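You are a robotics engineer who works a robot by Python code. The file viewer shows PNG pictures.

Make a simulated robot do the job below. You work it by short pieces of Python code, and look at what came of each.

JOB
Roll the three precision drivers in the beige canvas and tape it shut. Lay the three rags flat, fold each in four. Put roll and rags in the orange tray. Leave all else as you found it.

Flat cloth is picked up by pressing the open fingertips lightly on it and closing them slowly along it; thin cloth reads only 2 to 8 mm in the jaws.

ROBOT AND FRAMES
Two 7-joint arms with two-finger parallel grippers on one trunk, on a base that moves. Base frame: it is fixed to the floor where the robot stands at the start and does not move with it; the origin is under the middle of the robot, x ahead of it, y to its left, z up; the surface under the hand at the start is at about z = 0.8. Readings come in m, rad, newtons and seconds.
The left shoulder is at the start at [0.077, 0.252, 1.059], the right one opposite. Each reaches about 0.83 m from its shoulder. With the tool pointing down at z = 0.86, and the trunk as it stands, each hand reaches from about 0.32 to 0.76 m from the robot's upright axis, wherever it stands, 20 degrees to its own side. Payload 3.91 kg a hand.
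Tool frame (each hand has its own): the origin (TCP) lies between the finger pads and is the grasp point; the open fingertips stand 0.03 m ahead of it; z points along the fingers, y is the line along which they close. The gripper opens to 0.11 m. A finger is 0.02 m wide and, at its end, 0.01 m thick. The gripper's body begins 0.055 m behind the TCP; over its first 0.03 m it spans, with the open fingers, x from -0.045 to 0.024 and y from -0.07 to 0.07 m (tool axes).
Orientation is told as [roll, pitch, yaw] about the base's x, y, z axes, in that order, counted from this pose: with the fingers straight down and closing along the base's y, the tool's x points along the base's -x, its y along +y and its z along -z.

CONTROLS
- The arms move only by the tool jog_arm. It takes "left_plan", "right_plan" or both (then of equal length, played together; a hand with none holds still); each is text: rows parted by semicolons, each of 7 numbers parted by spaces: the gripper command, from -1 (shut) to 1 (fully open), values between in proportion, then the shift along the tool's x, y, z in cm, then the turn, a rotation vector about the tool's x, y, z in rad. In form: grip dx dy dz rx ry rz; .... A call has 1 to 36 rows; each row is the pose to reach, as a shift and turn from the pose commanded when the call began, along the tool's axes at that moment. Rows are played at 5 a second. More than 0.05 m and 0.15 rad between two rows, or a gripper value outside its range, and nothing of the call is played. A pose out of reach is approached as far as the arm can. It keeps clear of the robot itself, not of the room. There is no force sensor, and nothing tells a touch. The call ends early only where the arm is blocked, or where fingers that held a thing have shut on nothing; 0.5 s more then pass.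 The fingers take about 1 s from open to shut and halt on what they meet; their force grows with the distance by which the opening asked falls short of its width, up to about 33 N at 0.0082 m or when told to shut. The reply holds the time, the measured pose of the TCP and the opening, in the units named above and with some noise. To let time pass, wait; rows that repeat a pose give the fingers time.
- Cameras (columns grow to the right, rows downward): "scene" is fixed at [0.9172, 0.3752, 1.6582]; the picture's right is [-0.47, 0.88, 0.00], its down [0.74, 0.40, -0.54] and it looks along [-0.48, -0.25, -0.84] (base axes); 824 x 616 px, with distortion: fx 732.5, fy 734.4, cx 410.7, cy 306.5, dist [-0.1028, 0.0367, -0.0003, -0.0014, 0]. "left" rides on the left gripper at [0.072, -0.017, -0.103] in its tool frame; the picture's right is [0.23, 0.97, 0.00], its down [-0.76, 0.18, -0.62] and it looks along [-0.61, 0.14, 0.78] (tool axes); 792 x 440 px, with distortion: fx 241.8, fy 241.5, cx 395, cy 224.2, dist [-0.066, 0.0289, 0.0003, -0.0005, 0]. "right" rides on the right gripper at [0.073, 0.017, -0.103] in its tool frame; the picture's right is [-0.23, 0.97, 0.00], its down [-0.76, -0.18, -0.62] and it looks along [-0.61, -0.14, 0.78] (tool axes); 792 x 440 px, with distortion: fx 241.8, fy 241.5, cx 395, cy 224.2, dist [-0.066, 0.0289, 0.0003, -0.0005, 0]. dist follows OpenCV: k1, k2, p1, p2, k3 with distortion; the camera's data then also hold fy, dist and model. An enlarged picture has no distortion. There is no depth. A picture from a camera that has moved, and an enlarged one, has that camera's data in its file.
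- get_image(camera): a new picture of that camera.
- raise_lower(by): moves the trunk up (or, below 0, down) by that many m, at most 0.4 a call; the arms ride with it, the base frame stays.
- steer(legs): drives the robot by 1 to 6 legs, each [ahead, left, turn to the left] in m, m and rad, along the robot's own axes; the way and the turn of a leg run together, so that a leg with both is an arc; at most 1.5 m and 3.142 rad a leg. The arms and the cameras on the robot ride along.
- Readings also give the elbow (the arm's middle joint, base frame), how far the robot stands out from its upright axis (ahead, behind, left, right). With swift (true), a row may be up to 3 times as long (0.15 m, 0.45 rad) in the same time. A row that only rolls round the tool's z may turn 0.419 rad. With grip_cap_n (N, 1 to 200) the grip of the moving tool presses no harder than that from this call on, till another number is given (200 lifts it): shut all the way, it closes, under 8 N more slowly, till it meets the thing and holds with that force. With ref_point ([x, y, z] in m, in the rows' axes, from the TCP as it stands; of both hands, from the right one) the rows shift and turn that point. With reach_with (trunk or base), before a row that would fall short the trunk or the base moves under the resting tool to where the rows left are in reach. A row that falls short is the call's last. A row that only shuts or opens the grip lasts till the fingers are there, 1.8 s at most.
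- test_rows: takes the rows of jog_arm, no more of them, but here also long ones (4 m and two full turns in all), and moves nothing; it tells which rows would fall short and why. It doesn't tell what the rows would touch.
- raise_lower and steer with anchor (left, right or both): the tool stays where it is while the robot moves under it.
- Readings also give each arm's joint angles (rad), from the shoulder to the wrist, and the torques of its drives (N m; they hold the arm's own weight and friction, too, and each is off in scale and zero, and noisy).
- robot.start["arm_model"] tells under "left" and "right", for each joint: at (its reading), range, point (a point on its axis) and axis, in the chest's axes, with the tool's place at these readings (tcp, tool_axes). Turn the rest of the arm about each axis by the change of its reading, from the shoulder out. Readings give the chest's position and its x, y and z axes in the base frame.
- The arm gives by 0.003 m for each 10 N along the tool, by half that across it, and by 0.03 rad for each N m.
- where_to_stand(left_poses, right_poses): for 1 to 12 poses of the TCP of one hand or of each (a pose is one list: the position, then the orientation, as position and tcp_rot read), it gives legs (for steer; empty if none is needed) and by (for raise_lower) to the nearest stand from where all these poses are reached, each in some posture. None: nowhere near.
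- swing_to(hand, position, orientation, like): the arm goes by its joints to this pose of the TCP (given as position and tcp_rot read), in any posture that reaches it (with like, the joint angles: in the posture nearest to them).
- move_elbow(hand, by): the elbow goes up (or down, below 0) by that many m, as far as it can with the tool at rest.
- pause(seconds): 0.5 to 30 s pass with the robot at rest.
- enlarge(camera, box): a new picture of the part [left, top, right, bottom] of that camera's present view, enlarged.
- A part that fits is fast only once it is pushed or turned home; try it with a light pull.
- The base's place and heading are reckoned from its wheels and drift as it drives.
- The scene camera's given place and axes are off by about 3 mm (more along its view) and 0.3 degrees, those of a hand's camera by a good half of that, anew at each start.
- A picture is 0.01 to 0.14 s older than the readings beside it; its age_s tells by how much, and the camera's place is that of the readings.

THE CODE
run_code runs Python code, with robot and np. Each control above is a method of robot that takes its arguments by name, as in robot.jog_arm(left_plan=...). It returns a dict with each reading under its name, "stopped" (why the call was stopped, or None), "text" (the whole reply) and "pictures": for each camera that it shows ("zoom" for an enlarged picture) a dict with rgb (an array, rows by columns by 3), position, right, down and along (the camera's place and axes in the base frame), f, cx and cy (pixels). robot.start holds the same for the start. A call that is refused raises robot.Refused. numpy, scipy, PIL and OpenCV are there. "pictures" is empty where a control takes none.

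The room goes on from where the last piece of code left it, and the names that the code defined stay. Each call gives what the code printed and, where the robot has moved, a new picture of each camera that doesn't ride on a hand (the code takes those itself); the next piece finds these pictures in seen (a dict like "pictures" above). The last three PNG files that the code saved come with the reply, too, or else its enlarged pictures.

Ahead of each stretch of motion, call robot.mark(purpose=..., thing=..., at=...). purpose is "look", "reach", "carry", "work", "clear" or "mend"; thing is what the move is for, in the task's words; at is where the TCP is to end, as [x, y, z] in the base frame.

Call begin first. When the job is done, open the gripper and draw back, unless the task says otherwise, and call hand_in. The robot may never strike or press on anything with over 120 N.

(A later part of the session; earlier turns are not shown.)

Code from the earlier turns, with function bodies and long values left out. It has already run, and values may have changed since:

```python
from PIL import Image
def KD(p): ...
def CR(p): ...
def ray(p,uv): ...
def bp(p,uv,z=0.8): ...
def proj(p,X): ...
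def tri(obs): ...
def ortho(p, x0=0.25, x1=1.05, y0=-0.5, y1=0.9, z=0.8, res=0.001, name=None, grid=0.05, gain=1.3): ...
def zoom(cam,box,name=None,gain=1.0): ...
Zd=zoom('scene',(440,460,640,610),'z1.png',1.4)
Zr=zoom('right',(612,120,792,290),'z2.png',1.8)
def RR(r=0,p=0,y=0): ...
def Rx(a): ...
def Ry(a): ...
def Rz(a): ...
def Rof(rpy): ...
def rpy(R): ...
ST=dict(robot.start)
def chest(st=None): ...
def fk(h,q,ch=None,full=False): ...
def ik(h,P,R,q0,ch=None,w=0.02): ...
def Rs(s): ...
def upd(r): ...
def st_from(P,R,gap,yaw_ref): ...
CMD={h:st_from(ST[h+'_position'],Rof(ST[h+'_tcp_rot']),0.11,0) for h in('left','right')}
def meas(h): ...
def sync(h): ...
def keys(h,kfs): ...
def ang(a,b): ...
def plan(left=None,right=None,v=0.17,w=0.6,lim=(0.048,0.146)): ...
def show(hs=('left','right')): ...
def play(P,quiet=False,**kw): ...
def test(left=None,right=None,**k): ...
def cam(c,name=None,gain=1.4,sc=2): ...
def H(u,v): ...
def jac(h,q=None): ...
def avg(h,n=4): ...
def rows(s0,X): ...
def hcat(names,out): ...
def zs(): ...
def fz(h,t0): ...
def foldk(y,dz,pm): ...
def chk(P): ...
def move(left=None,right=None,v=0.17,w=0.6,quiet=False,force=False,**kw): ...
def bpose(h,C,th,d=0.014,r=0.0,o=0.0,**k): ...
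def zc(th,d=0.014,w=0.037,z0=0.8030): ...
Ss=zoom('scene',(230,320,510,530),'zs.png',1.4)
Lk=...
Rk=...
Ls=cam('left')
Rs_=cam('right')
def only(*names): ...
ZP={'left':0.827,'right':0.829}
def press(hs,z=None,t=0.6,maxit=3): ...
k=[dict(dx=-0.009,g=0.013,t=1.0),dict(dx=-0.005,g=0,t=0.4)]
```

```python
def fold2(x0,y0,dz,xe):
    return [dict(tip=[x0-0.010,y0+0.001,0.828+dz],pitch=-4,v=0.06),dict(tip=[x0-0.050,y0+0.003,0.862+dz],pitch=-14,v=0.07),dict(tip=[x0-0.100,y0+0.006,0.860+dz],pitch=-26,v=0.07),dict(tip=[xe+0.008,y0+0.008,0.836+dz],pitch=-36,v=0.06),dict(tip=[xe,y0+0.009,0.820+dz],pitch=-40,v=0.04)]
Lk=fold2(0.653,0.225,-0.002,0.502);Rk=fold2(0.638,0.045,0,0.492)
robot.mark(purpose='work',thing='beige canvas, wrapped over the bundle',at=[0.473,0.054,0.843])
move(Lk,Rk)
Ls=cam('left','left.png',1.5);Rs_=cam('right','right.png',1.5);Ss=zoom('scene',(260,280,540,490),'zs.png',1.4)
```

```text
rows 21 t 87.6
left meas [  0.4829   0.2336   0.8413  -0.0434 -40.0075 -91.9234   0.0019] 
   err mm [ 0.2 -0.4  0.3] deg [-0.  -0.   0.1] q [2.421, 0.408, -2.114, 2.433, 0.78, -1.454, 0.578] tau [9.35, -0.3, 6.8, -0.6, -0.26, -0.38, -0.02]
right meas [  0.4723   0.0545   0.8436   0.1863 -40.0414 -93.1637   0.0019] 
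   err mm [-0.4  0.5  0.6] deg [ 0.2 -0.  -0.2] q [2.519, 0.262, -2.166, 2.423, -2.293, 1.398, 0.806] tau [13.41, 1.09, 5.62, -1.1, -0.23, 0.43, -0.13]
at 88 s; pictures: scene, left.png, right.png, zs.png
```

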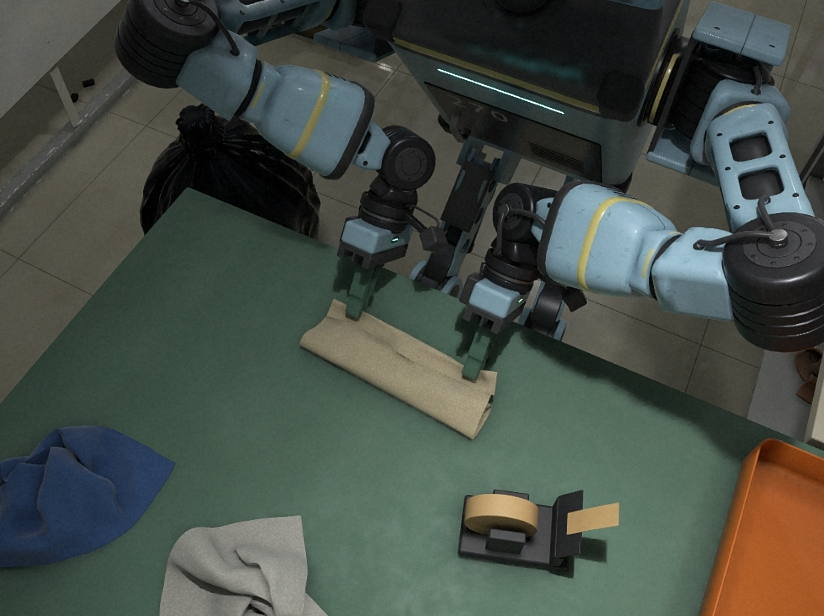

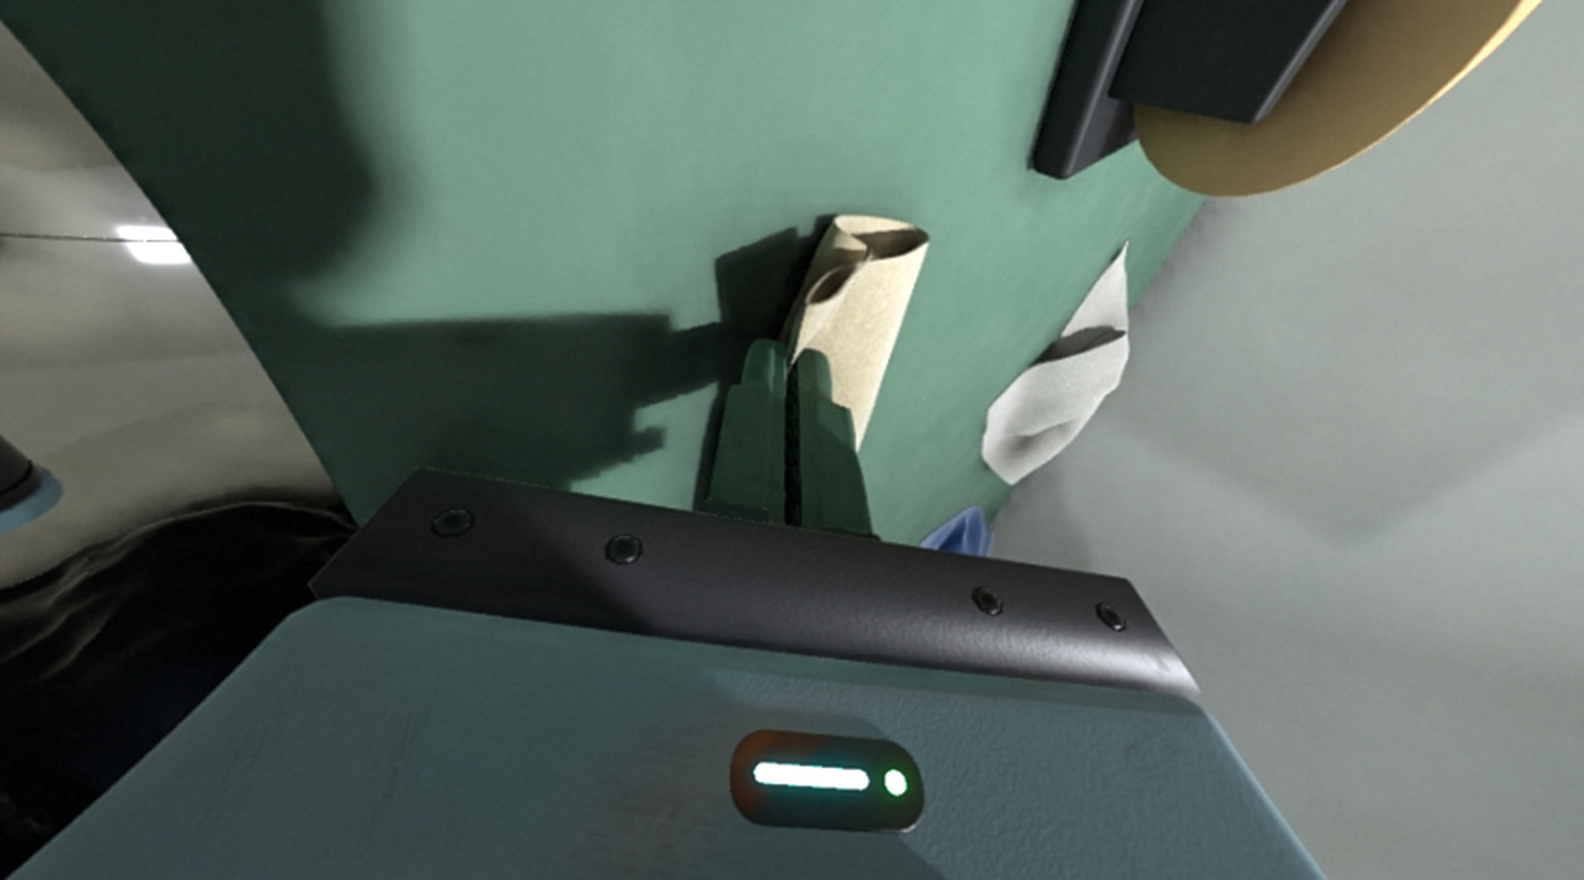

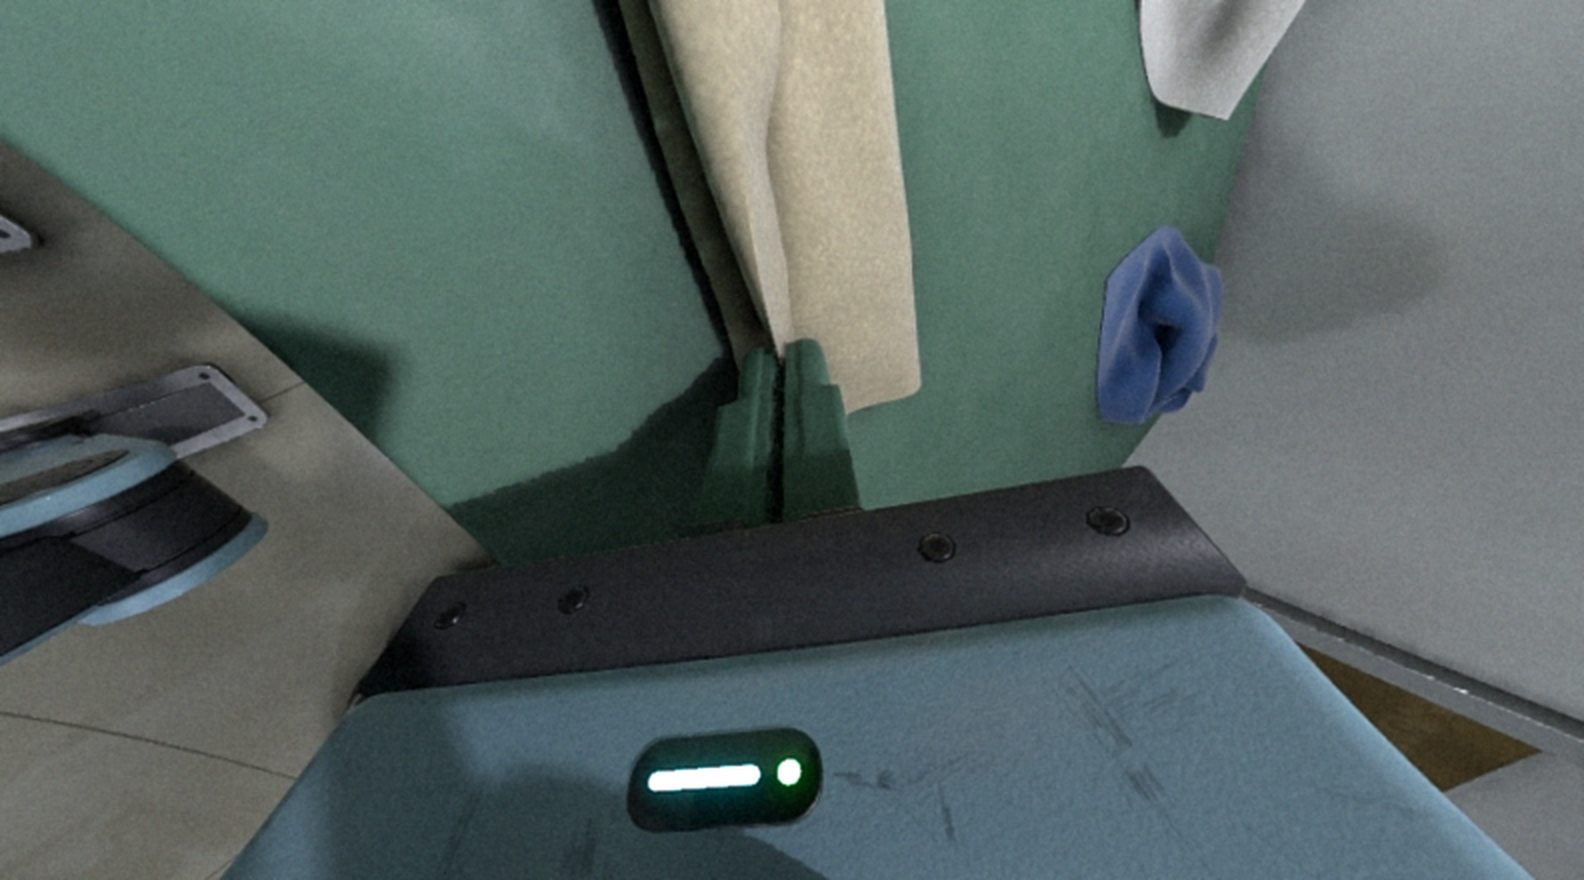

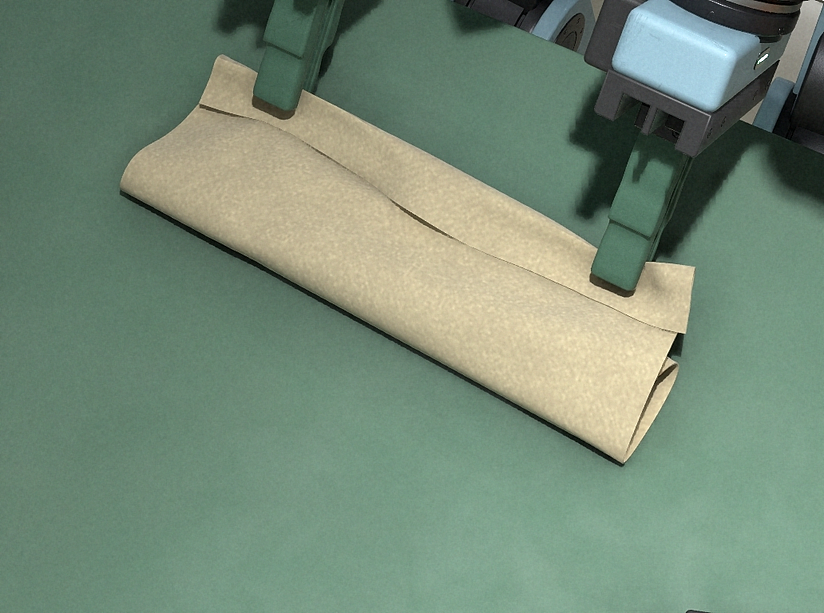

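```python
robot.mark(purpose='clear',thing='beige canvas',at=[0.50,0.11,0.90])
Lk=[dict(dx=-0.003,g=0.016,t=0.4),dict(tip=[0.476,0.236,0.826],pitch=-30,g=0.02,t=0.8),dict(tip=[0.475,0.25,0.868],pitch=-20,g=0.04,t=0.8)]
Rk=[dict(dx=-0.003,g=0.016,t=0.4),dict(tip=[0.466,0.056,0.828],pitch=-30,g=0.02,t=0.8),dict(tip=[0.475,0.07,0.868],pitch=-15,g=0.05,t=0.8)]
move(Lk,Rk)
Ls=cam('left','left.png',1.5);Rs_=cam('right','right.png',1.5);Ss=zoom('scene',(260,280,540,490),'zs.png',1.4)
```

```text
rows 10 t 90.1
left meas [  0.4649   0.2493   0.8964  -0.0694 -19.8894 -91.8761   0.0401] 
   err mm [ 0.2 -0.7  0.2] deg [-0.1  0.1  0.1] q [2.58, 0.571, -1.95, 2.372, 1.389, -1.285, 0.206] tau [9.08, -0.99, 7.65, -1.83, -0.19, -0.04, 0.09]
right meas [  0.4668   0.0701   0.8973   0.1354 -15.0417 -93.2518   0.0499] 
   err mm [-0.4  0.1  0.3] deg [ 0.1 -0.  -0.3] q [2.611, 0.382, -1.95, 2.222, -1.593, 1.213, 0.293] tau [14.5, -0.03, 6.74, -2.61, -0.23, 0.16, -0.04]
at 90 s; pictures: scene, left.png, right.png, zs.png
```

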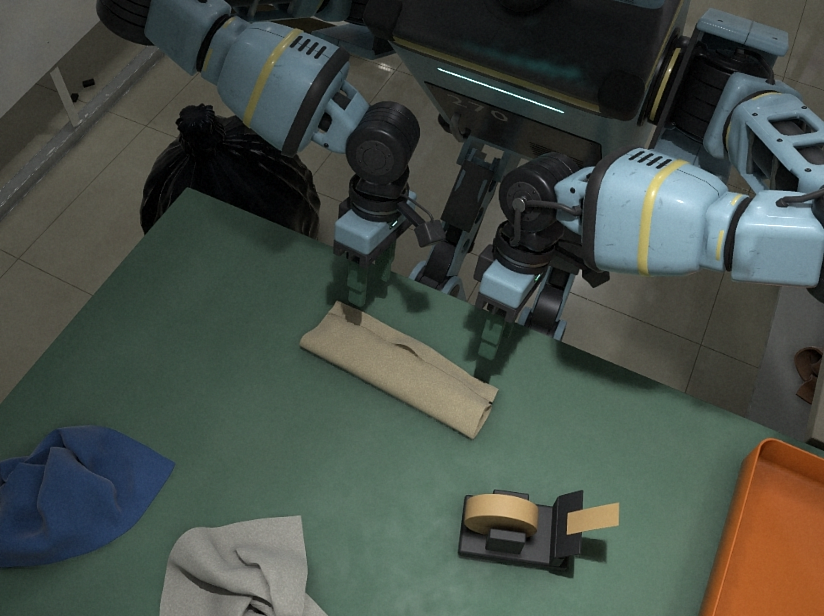

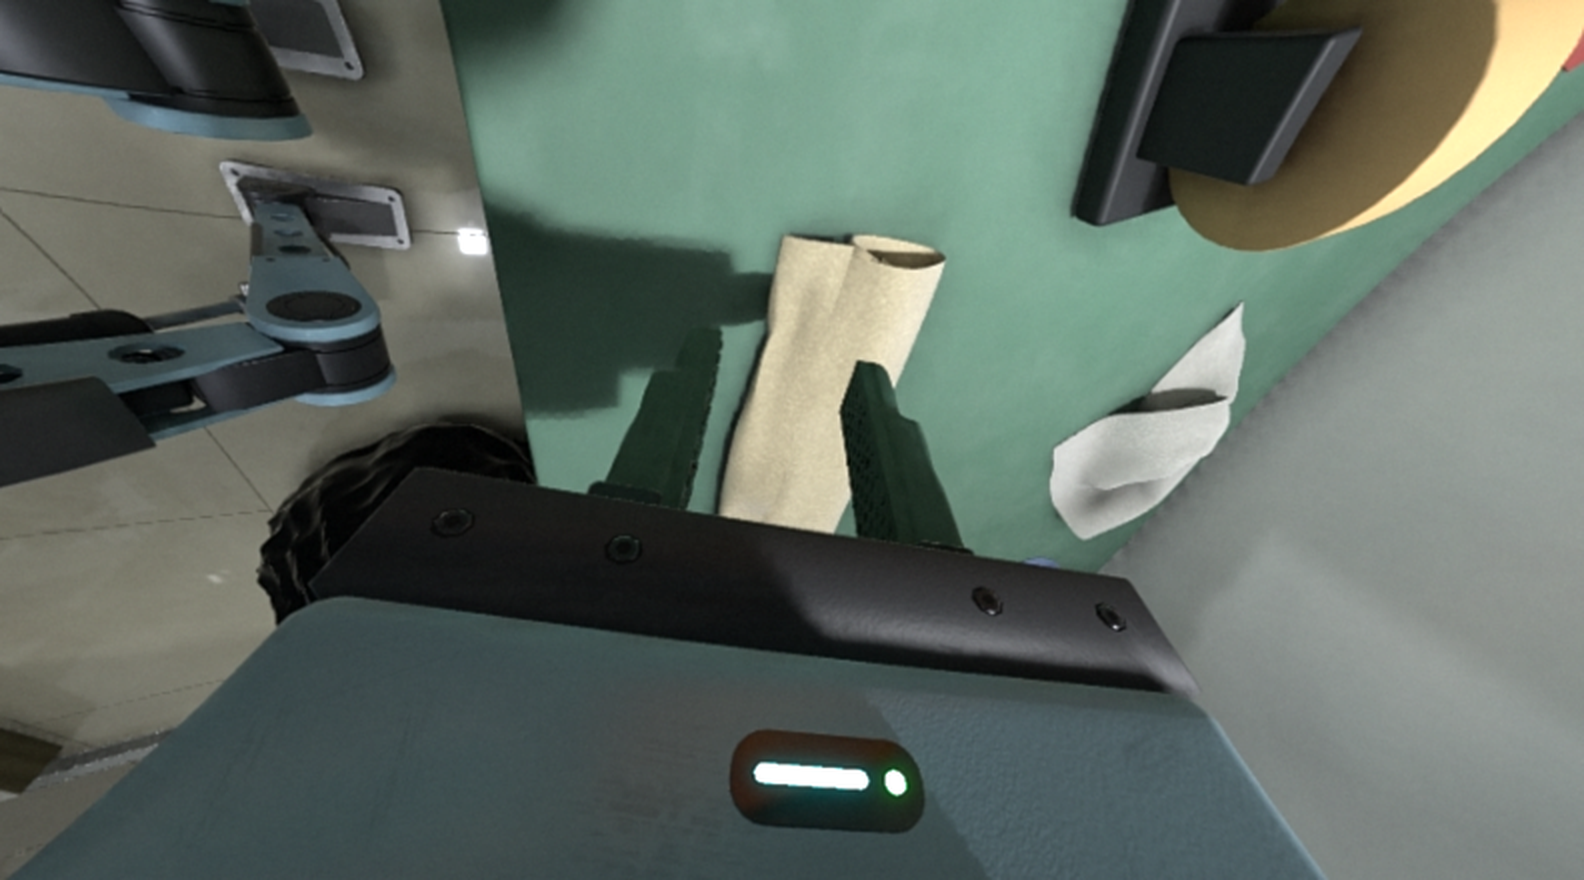

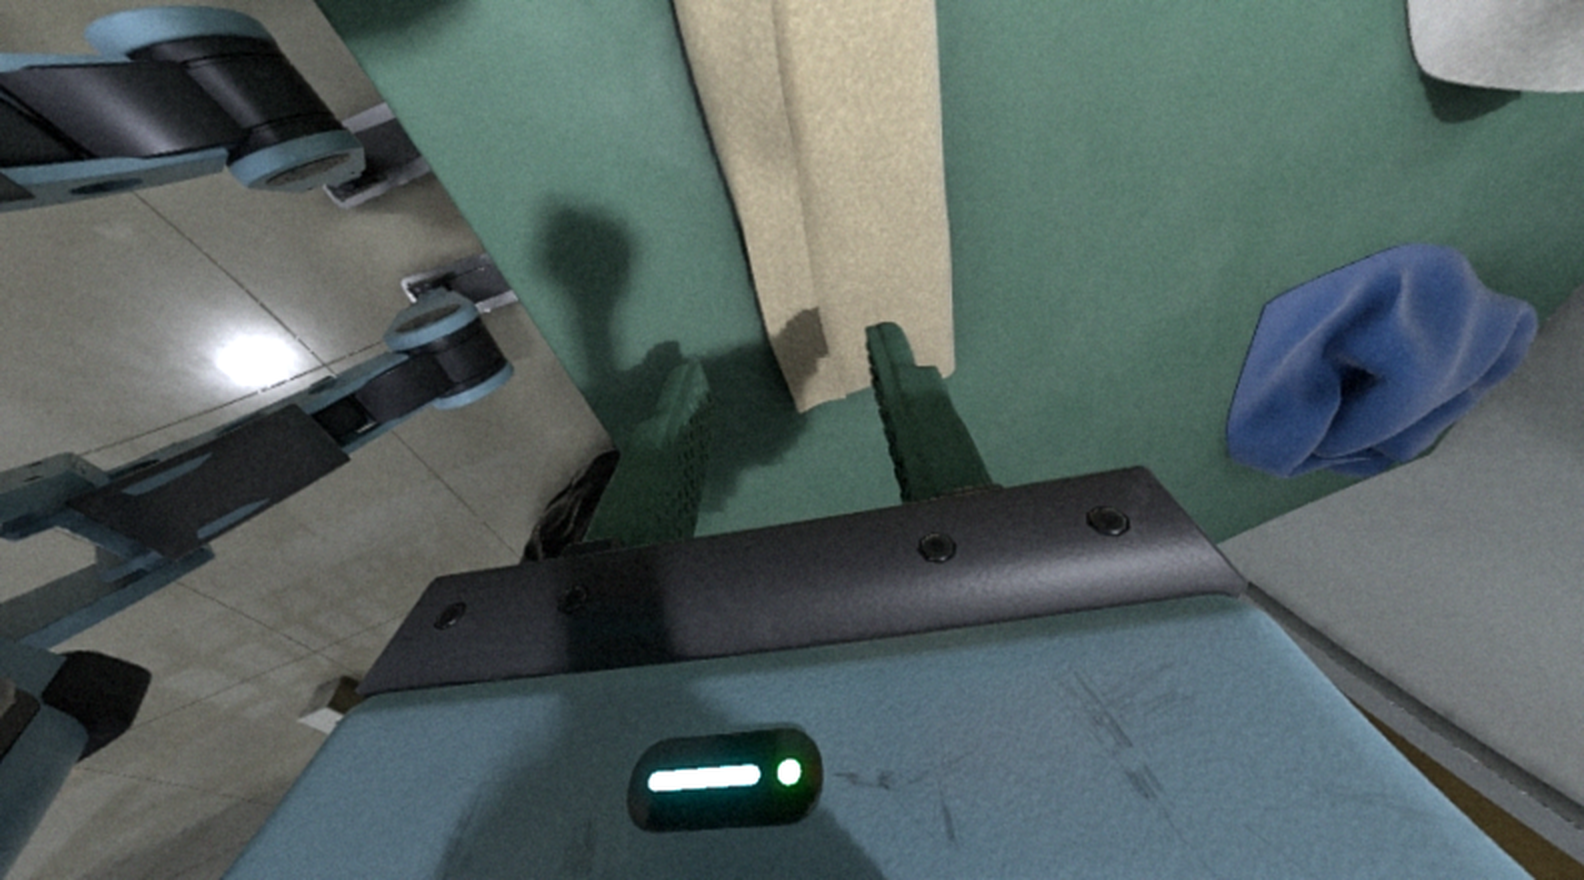

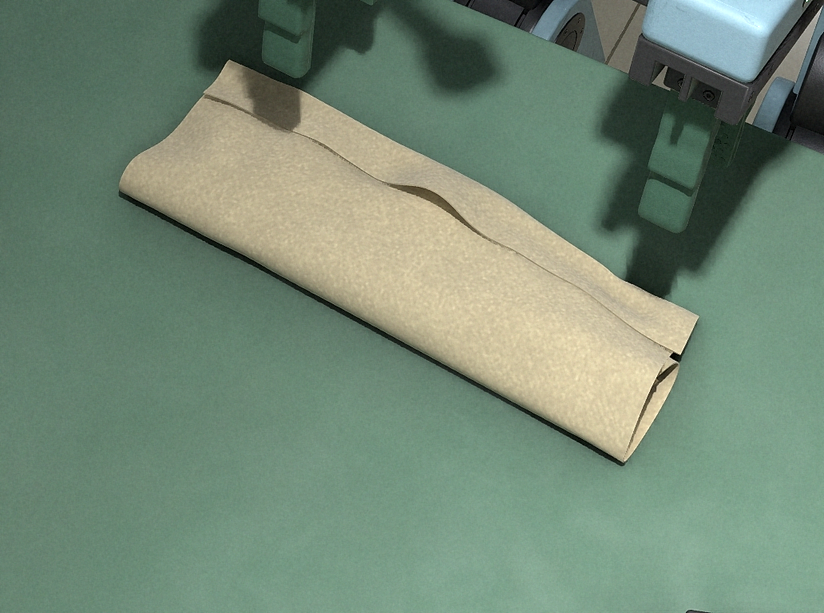

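```python
ortho(Rs_,0.44,0.60,-0.01,0.30,z=0.812,res=0.0004,name='o2.png',grid=0.02,gain=1.3)
ortho(Ss,0.44,0.60,-0.01,0.30,z=0.812,res=0.0004,name='o1.png',grid=0.02,gain=1.4);hcat(['o1.png','o2.png'],'o3.png')
zoom('left',(350,100,490,200),'z1.png',1.3);zoom('scene',(360,320,510,440),'z2.png',1.4)
```

```text
at 90 s; pictures: o3.png, z1.png, z2.png
```

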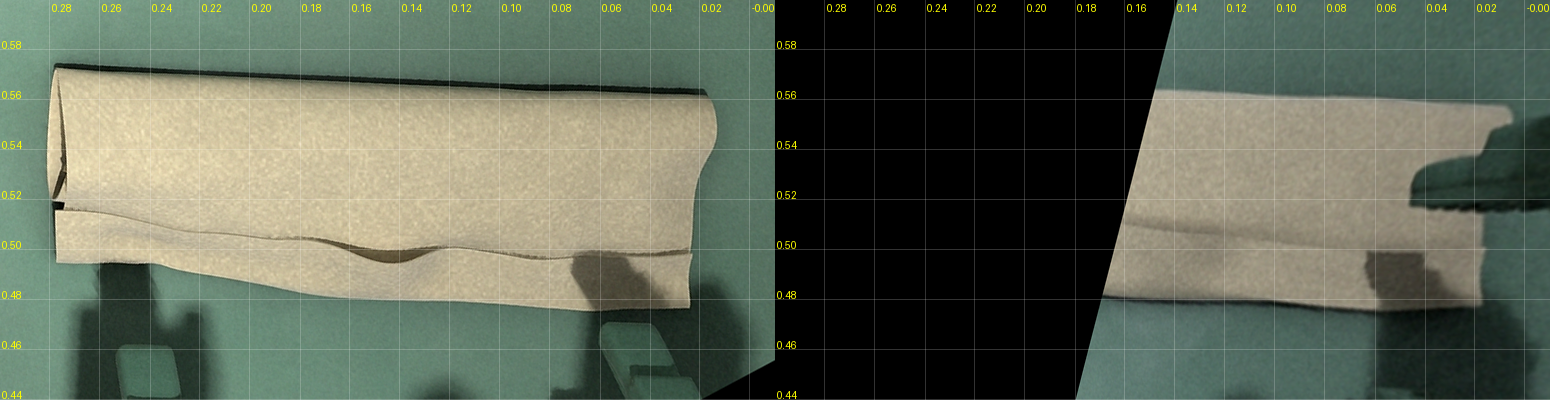

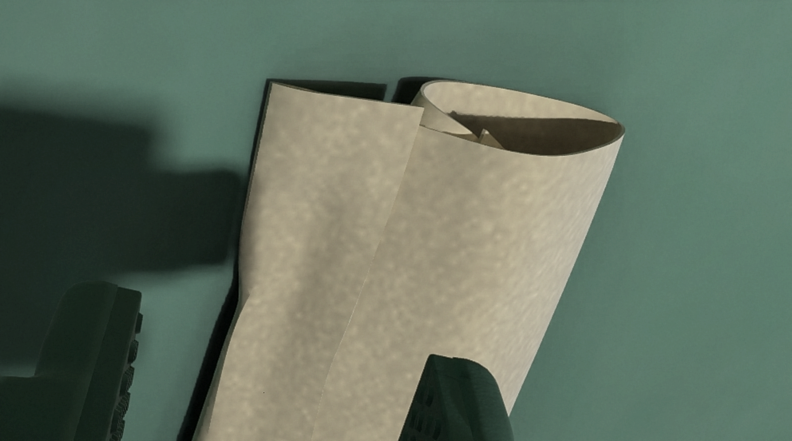

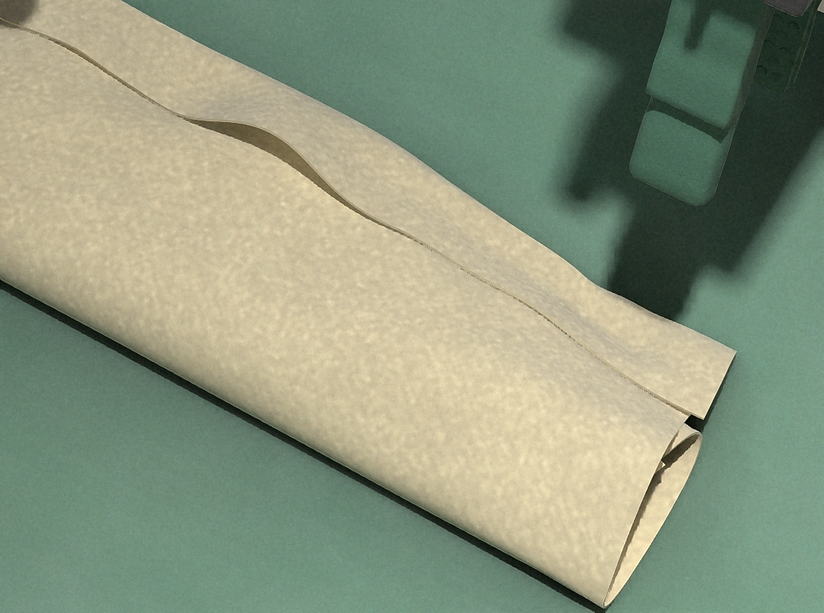

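```python
robot.mark(purpose='work',thing='tail of the beige canvas',at=[0.45,0.137,0.835])
Lk=[dict(tip=[0.49,0.30,0.875],pitch=-15),dict(tip=[0.50,0.325,0.88],pitch=-10),{},{},{},{},{}]
Rk=[dict(tip=[0.512,0.115,0.852],pitch=-3,g=0.0,yaw=-92),dict(tip=[0.526,0.137,0.8225],pitch=0,v=0.08),dict(tip=[0.503,0.137,0.8205],t=0.6),dict(tip=[0.490,0.137,0.811],t=0.4),dict(tip=[0.478,0.137,0.8045],t=0.4),dict(tip=[0.450,0.137,0.804],t=0.8),dict(tip=[0.452,0.137,0.835],t=0.6)]
move(Lk,Rk)
Ls=cam('left','left.png',1.5);Rs_=cam('right','right.png',1.5);Ss=zoom('scene',(260,280,540,490),'zs.png',1.4)
```

```text
rows 20 t 94.5
left meas [  0.4952   0.3248   0.9095   0.0674  -9.92   -91.9431   0.0401] 
   err mm [ 0.4 -0.2 -0. ] deg [0.1 0.1 0.1] q [2.611, 0.82, -1.977, 2.241, 1.62, -1.304, -0.234] tau [9.39, -2.97, 8.53, -1.75, -0.07, 0.06, 0.06]
right meas [  0.4509   0.1374   0.8654   0.2841  -0.0679 -92.1319   0.    ] 
   err mm [-1.1  0.4  0.4] deg [ 0.3 -0.1 -0.1] q [2.471, 0.192, -1.901, 1.97, -1.36, 1.206, 0.152] tau [15.59, 0.82, 7.47, -2.78, 0.15, 0.08, -0.06]
at 95 s; pictures: scene, left.png, right.png, zs.png
```

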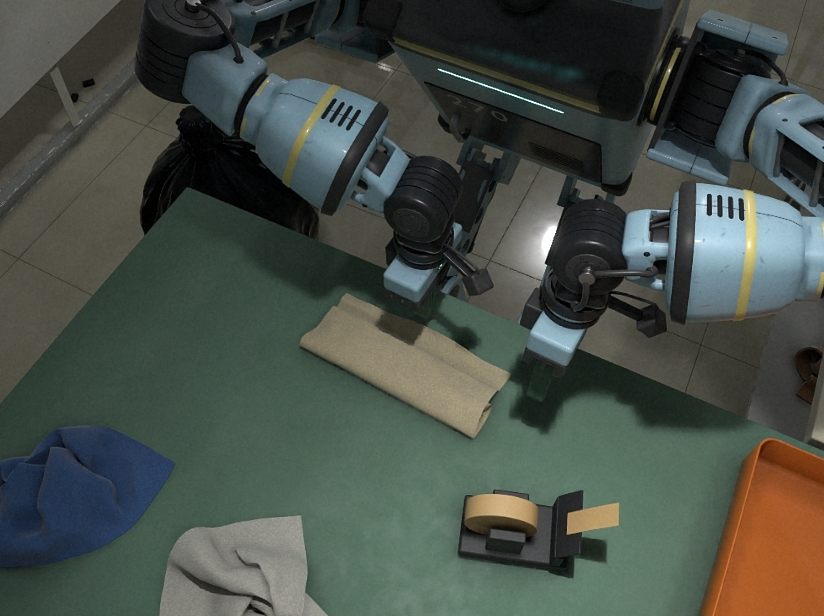

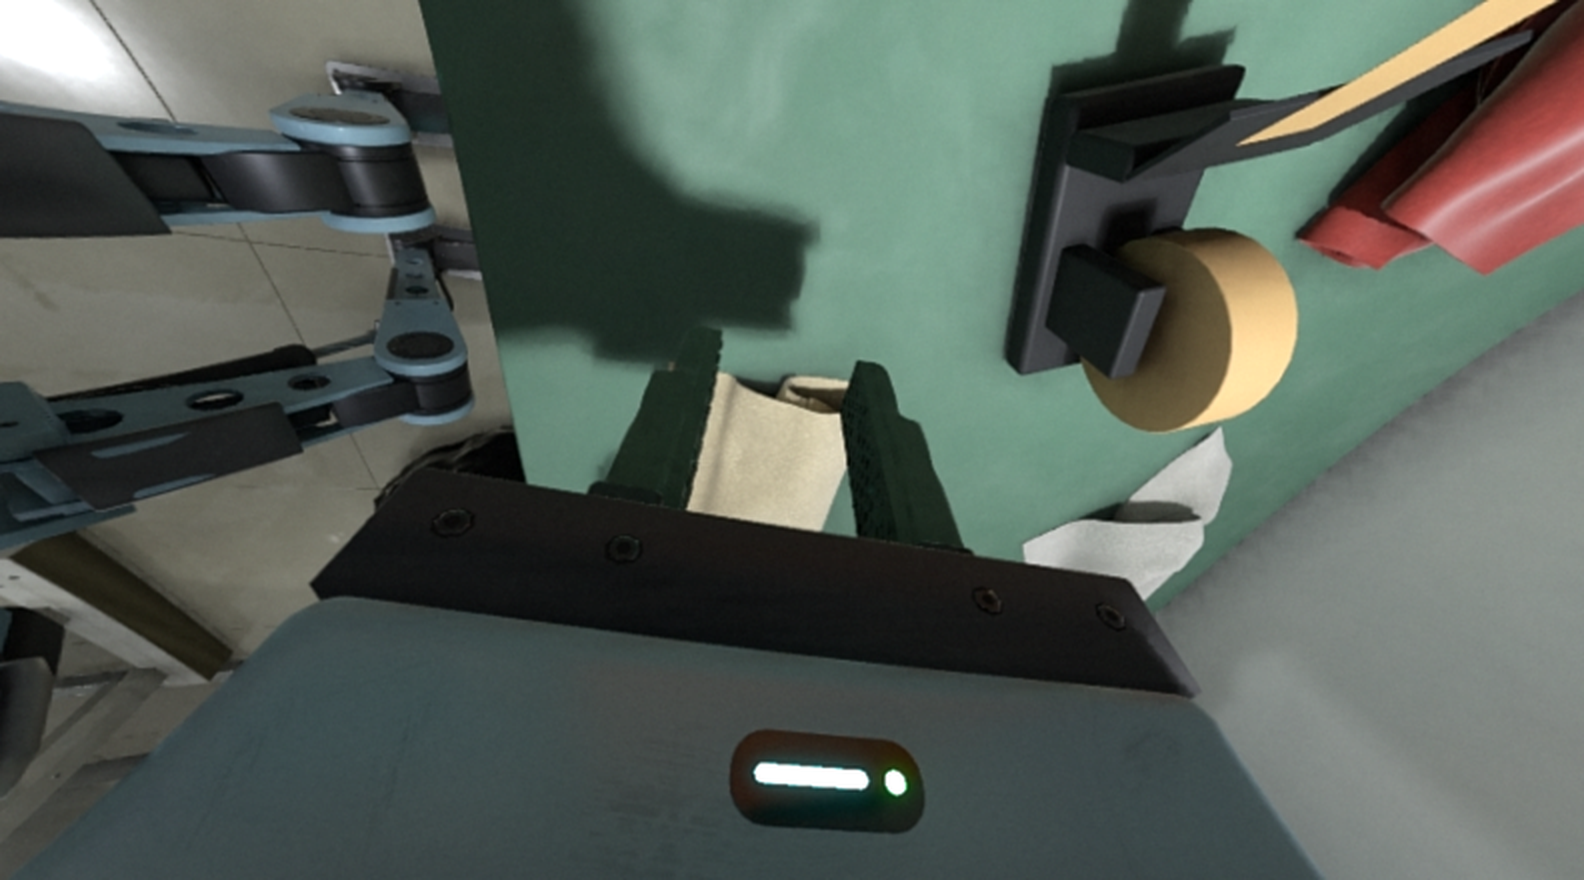

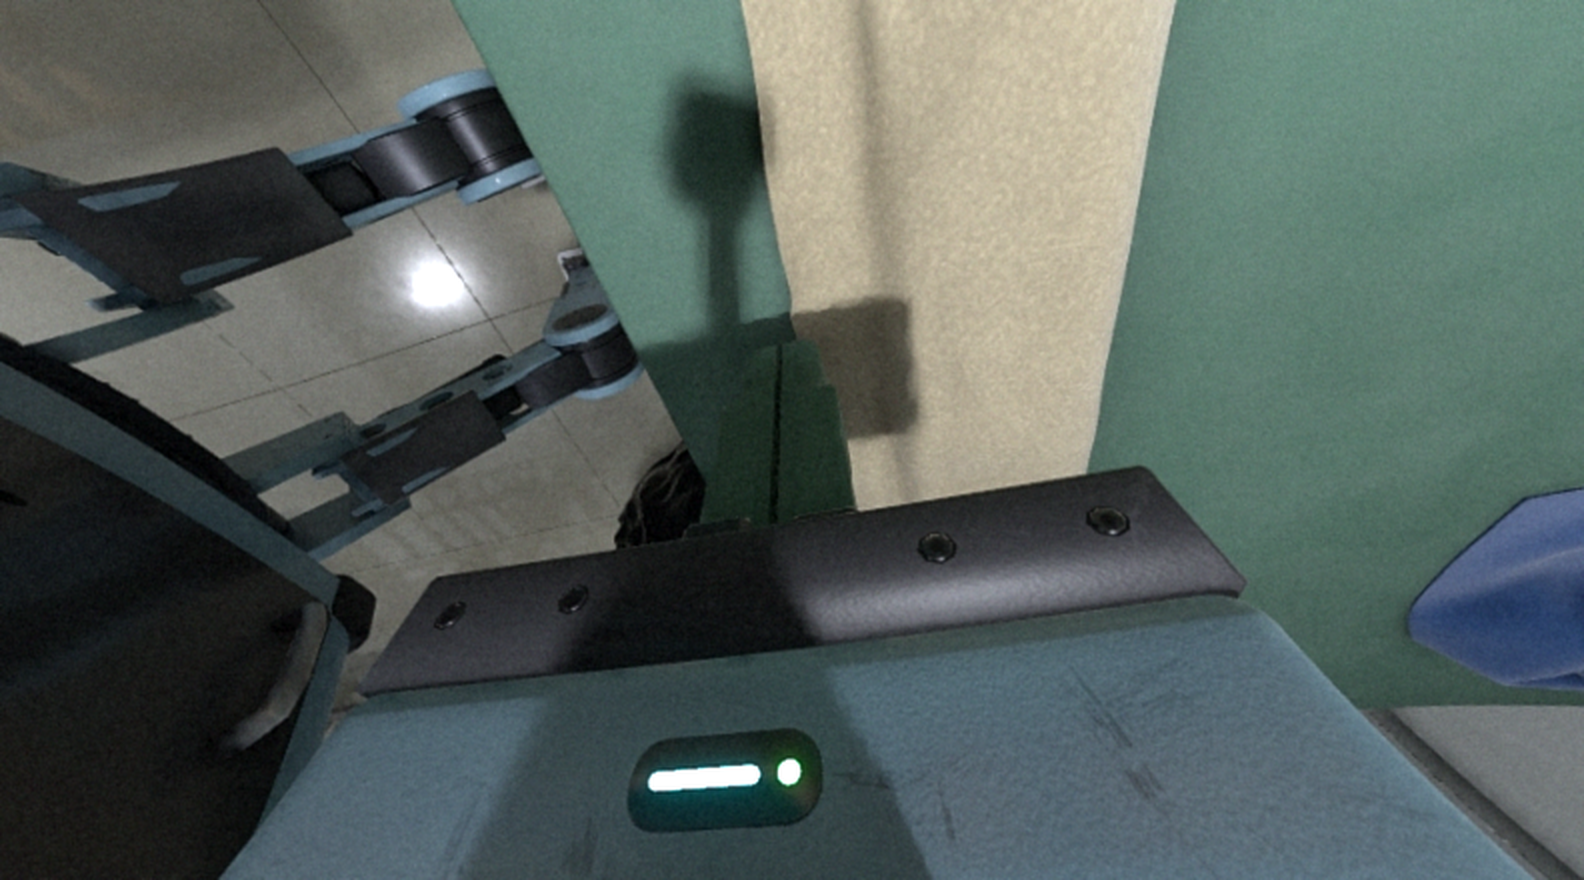

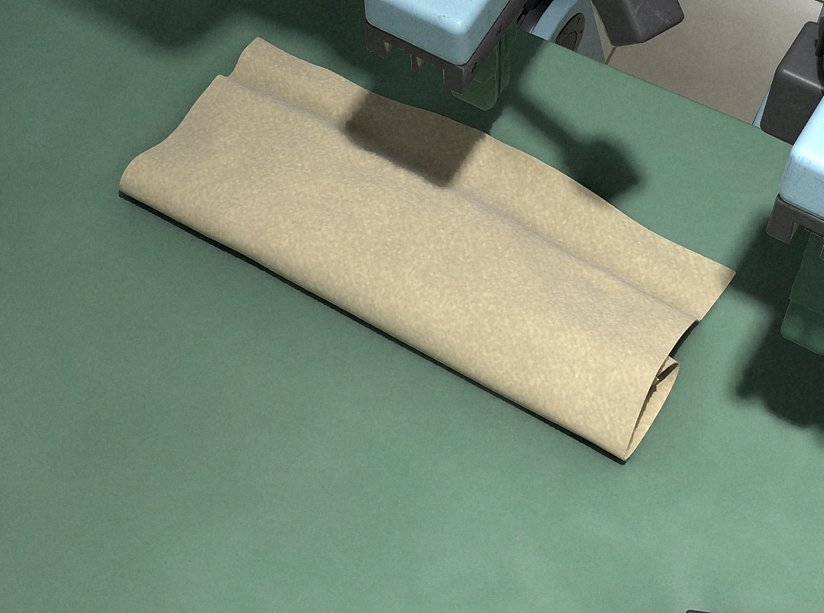

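```python
robot.mark(purpose='reach',thing='canvas roll',at=[0.519,0.128,0.85])
move(right=[dict(tip=[0.505,0.13,0.84]),dict(tip=[0.519,0.128,0.828],v=0.06)],quiet=True)
press(['right'],{'right':0.8495},t=0.4,maxit=4)
Ls=cam('left','left.png',1.5);Rs_=cam('right','right.png',1.5)
```

```text
{'right': (np.float64(0.8495), np.float64(-0.2), np.float64(-0.4))}
{'right': (np.float64(0.848), np.float64(0.2), np.float64(-0.0))}
{'right': (np.float64(0.8465), np.float64(1.5), np.float64(1.7))}
at 97 s; pictures: scene, left.png, right.png
```

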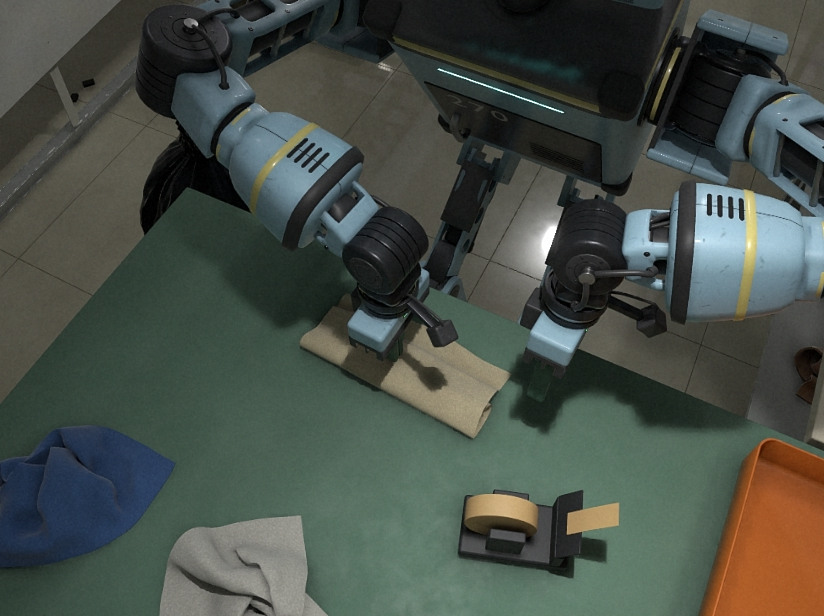

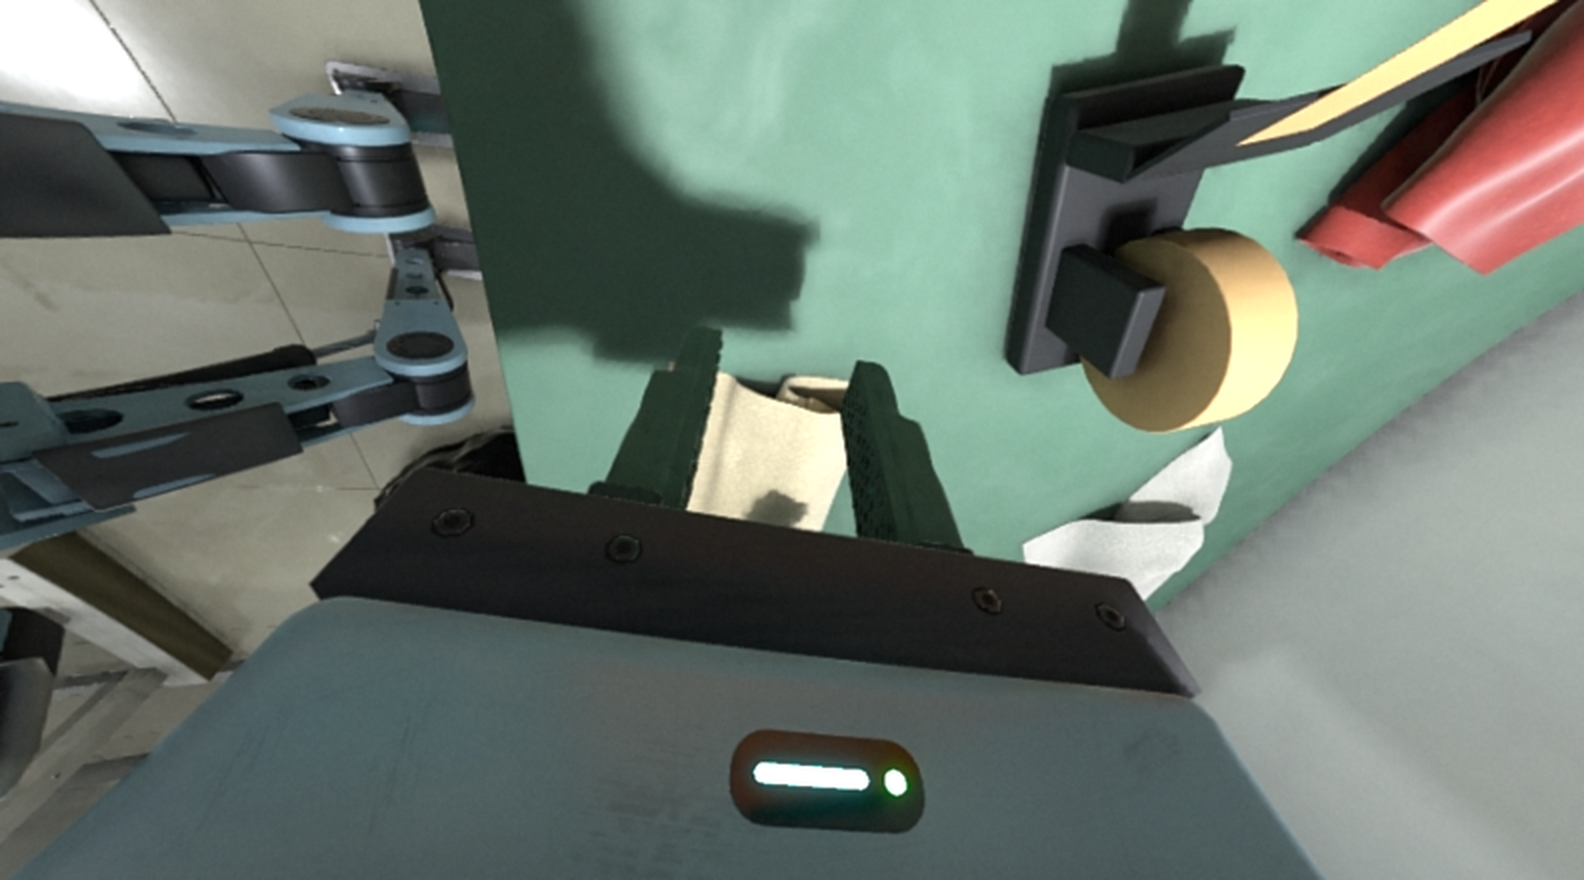

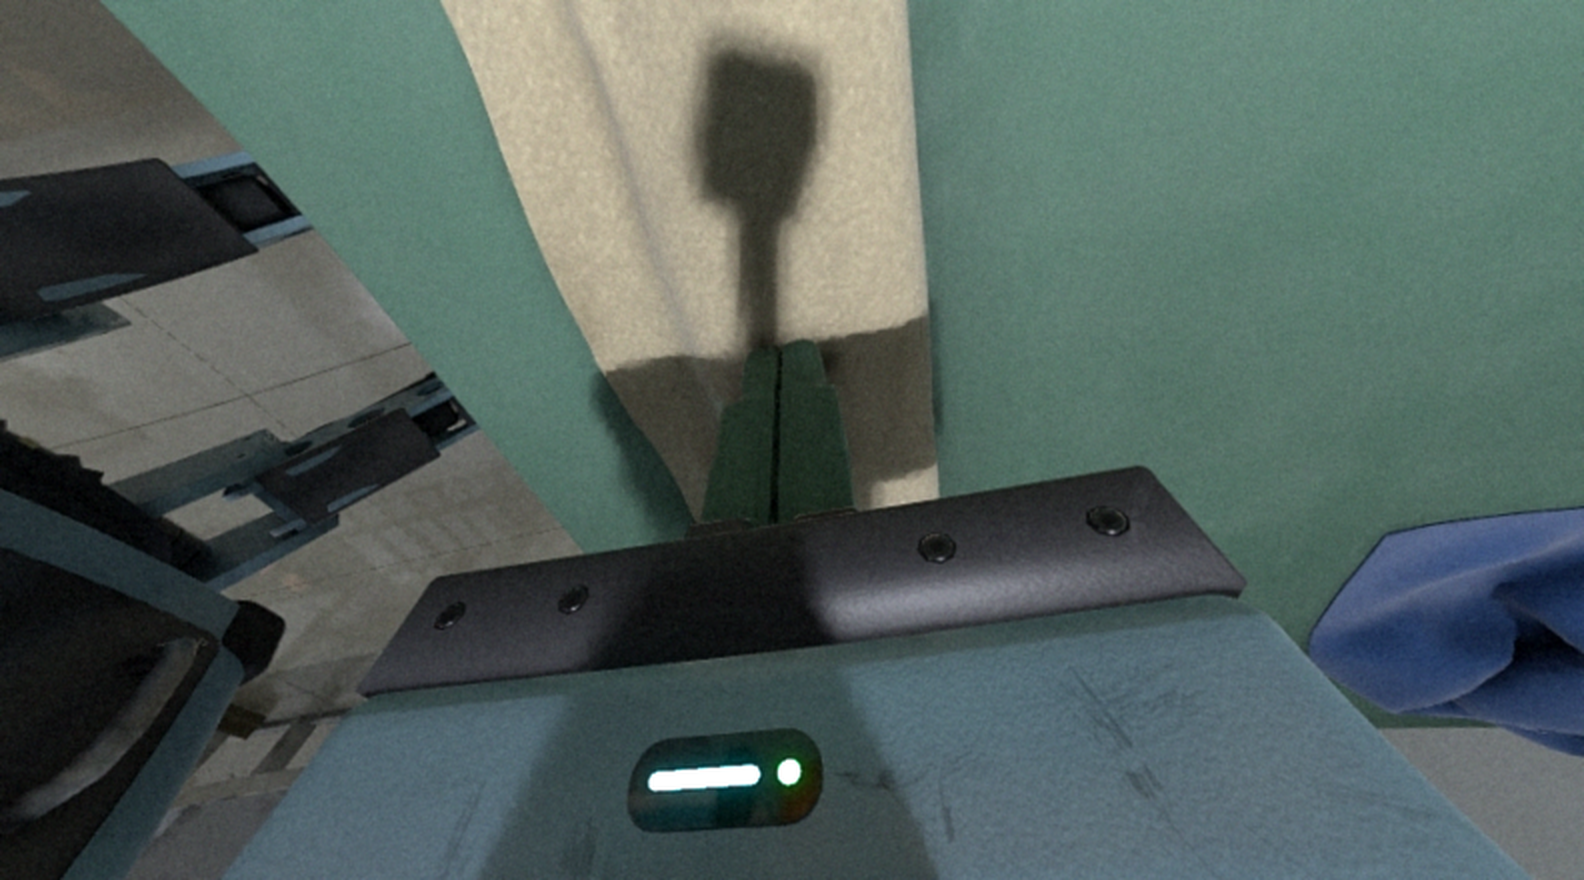

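```python
robot.mark(purpose='work',thing='canvas roll',at=[0.587,0.126,0.846])
move(right=[dict(dx=0.004,z=0.846,t=0.2),dict(x=0.555,dy=-0.001,t=1.2)])
Ls=cam('left','left.png',1.5);Rs_=cam('right','right.png',1.5);Ss=zoom('scene',(260,280,540,490),'zs.png',1.4)
```

```text
rows 7 t 99.0
right meas [  0.5545   0.1277   0.8483   0.2819  -0.1255 -92.1895   0.    ] 
   err mm [-0.5  0.7  2.3] deg [ 0.3 -0.1 -0.2] q [2.377, 0.19, -1.929, 1.623, -1.34, 1.25, -0.18] tau [16.02, 0.32, 6.46, -2.49, 0.11, 0.14, -0.12]
at 99 s; pictures: scene, left.png, right.png, zs.png
```

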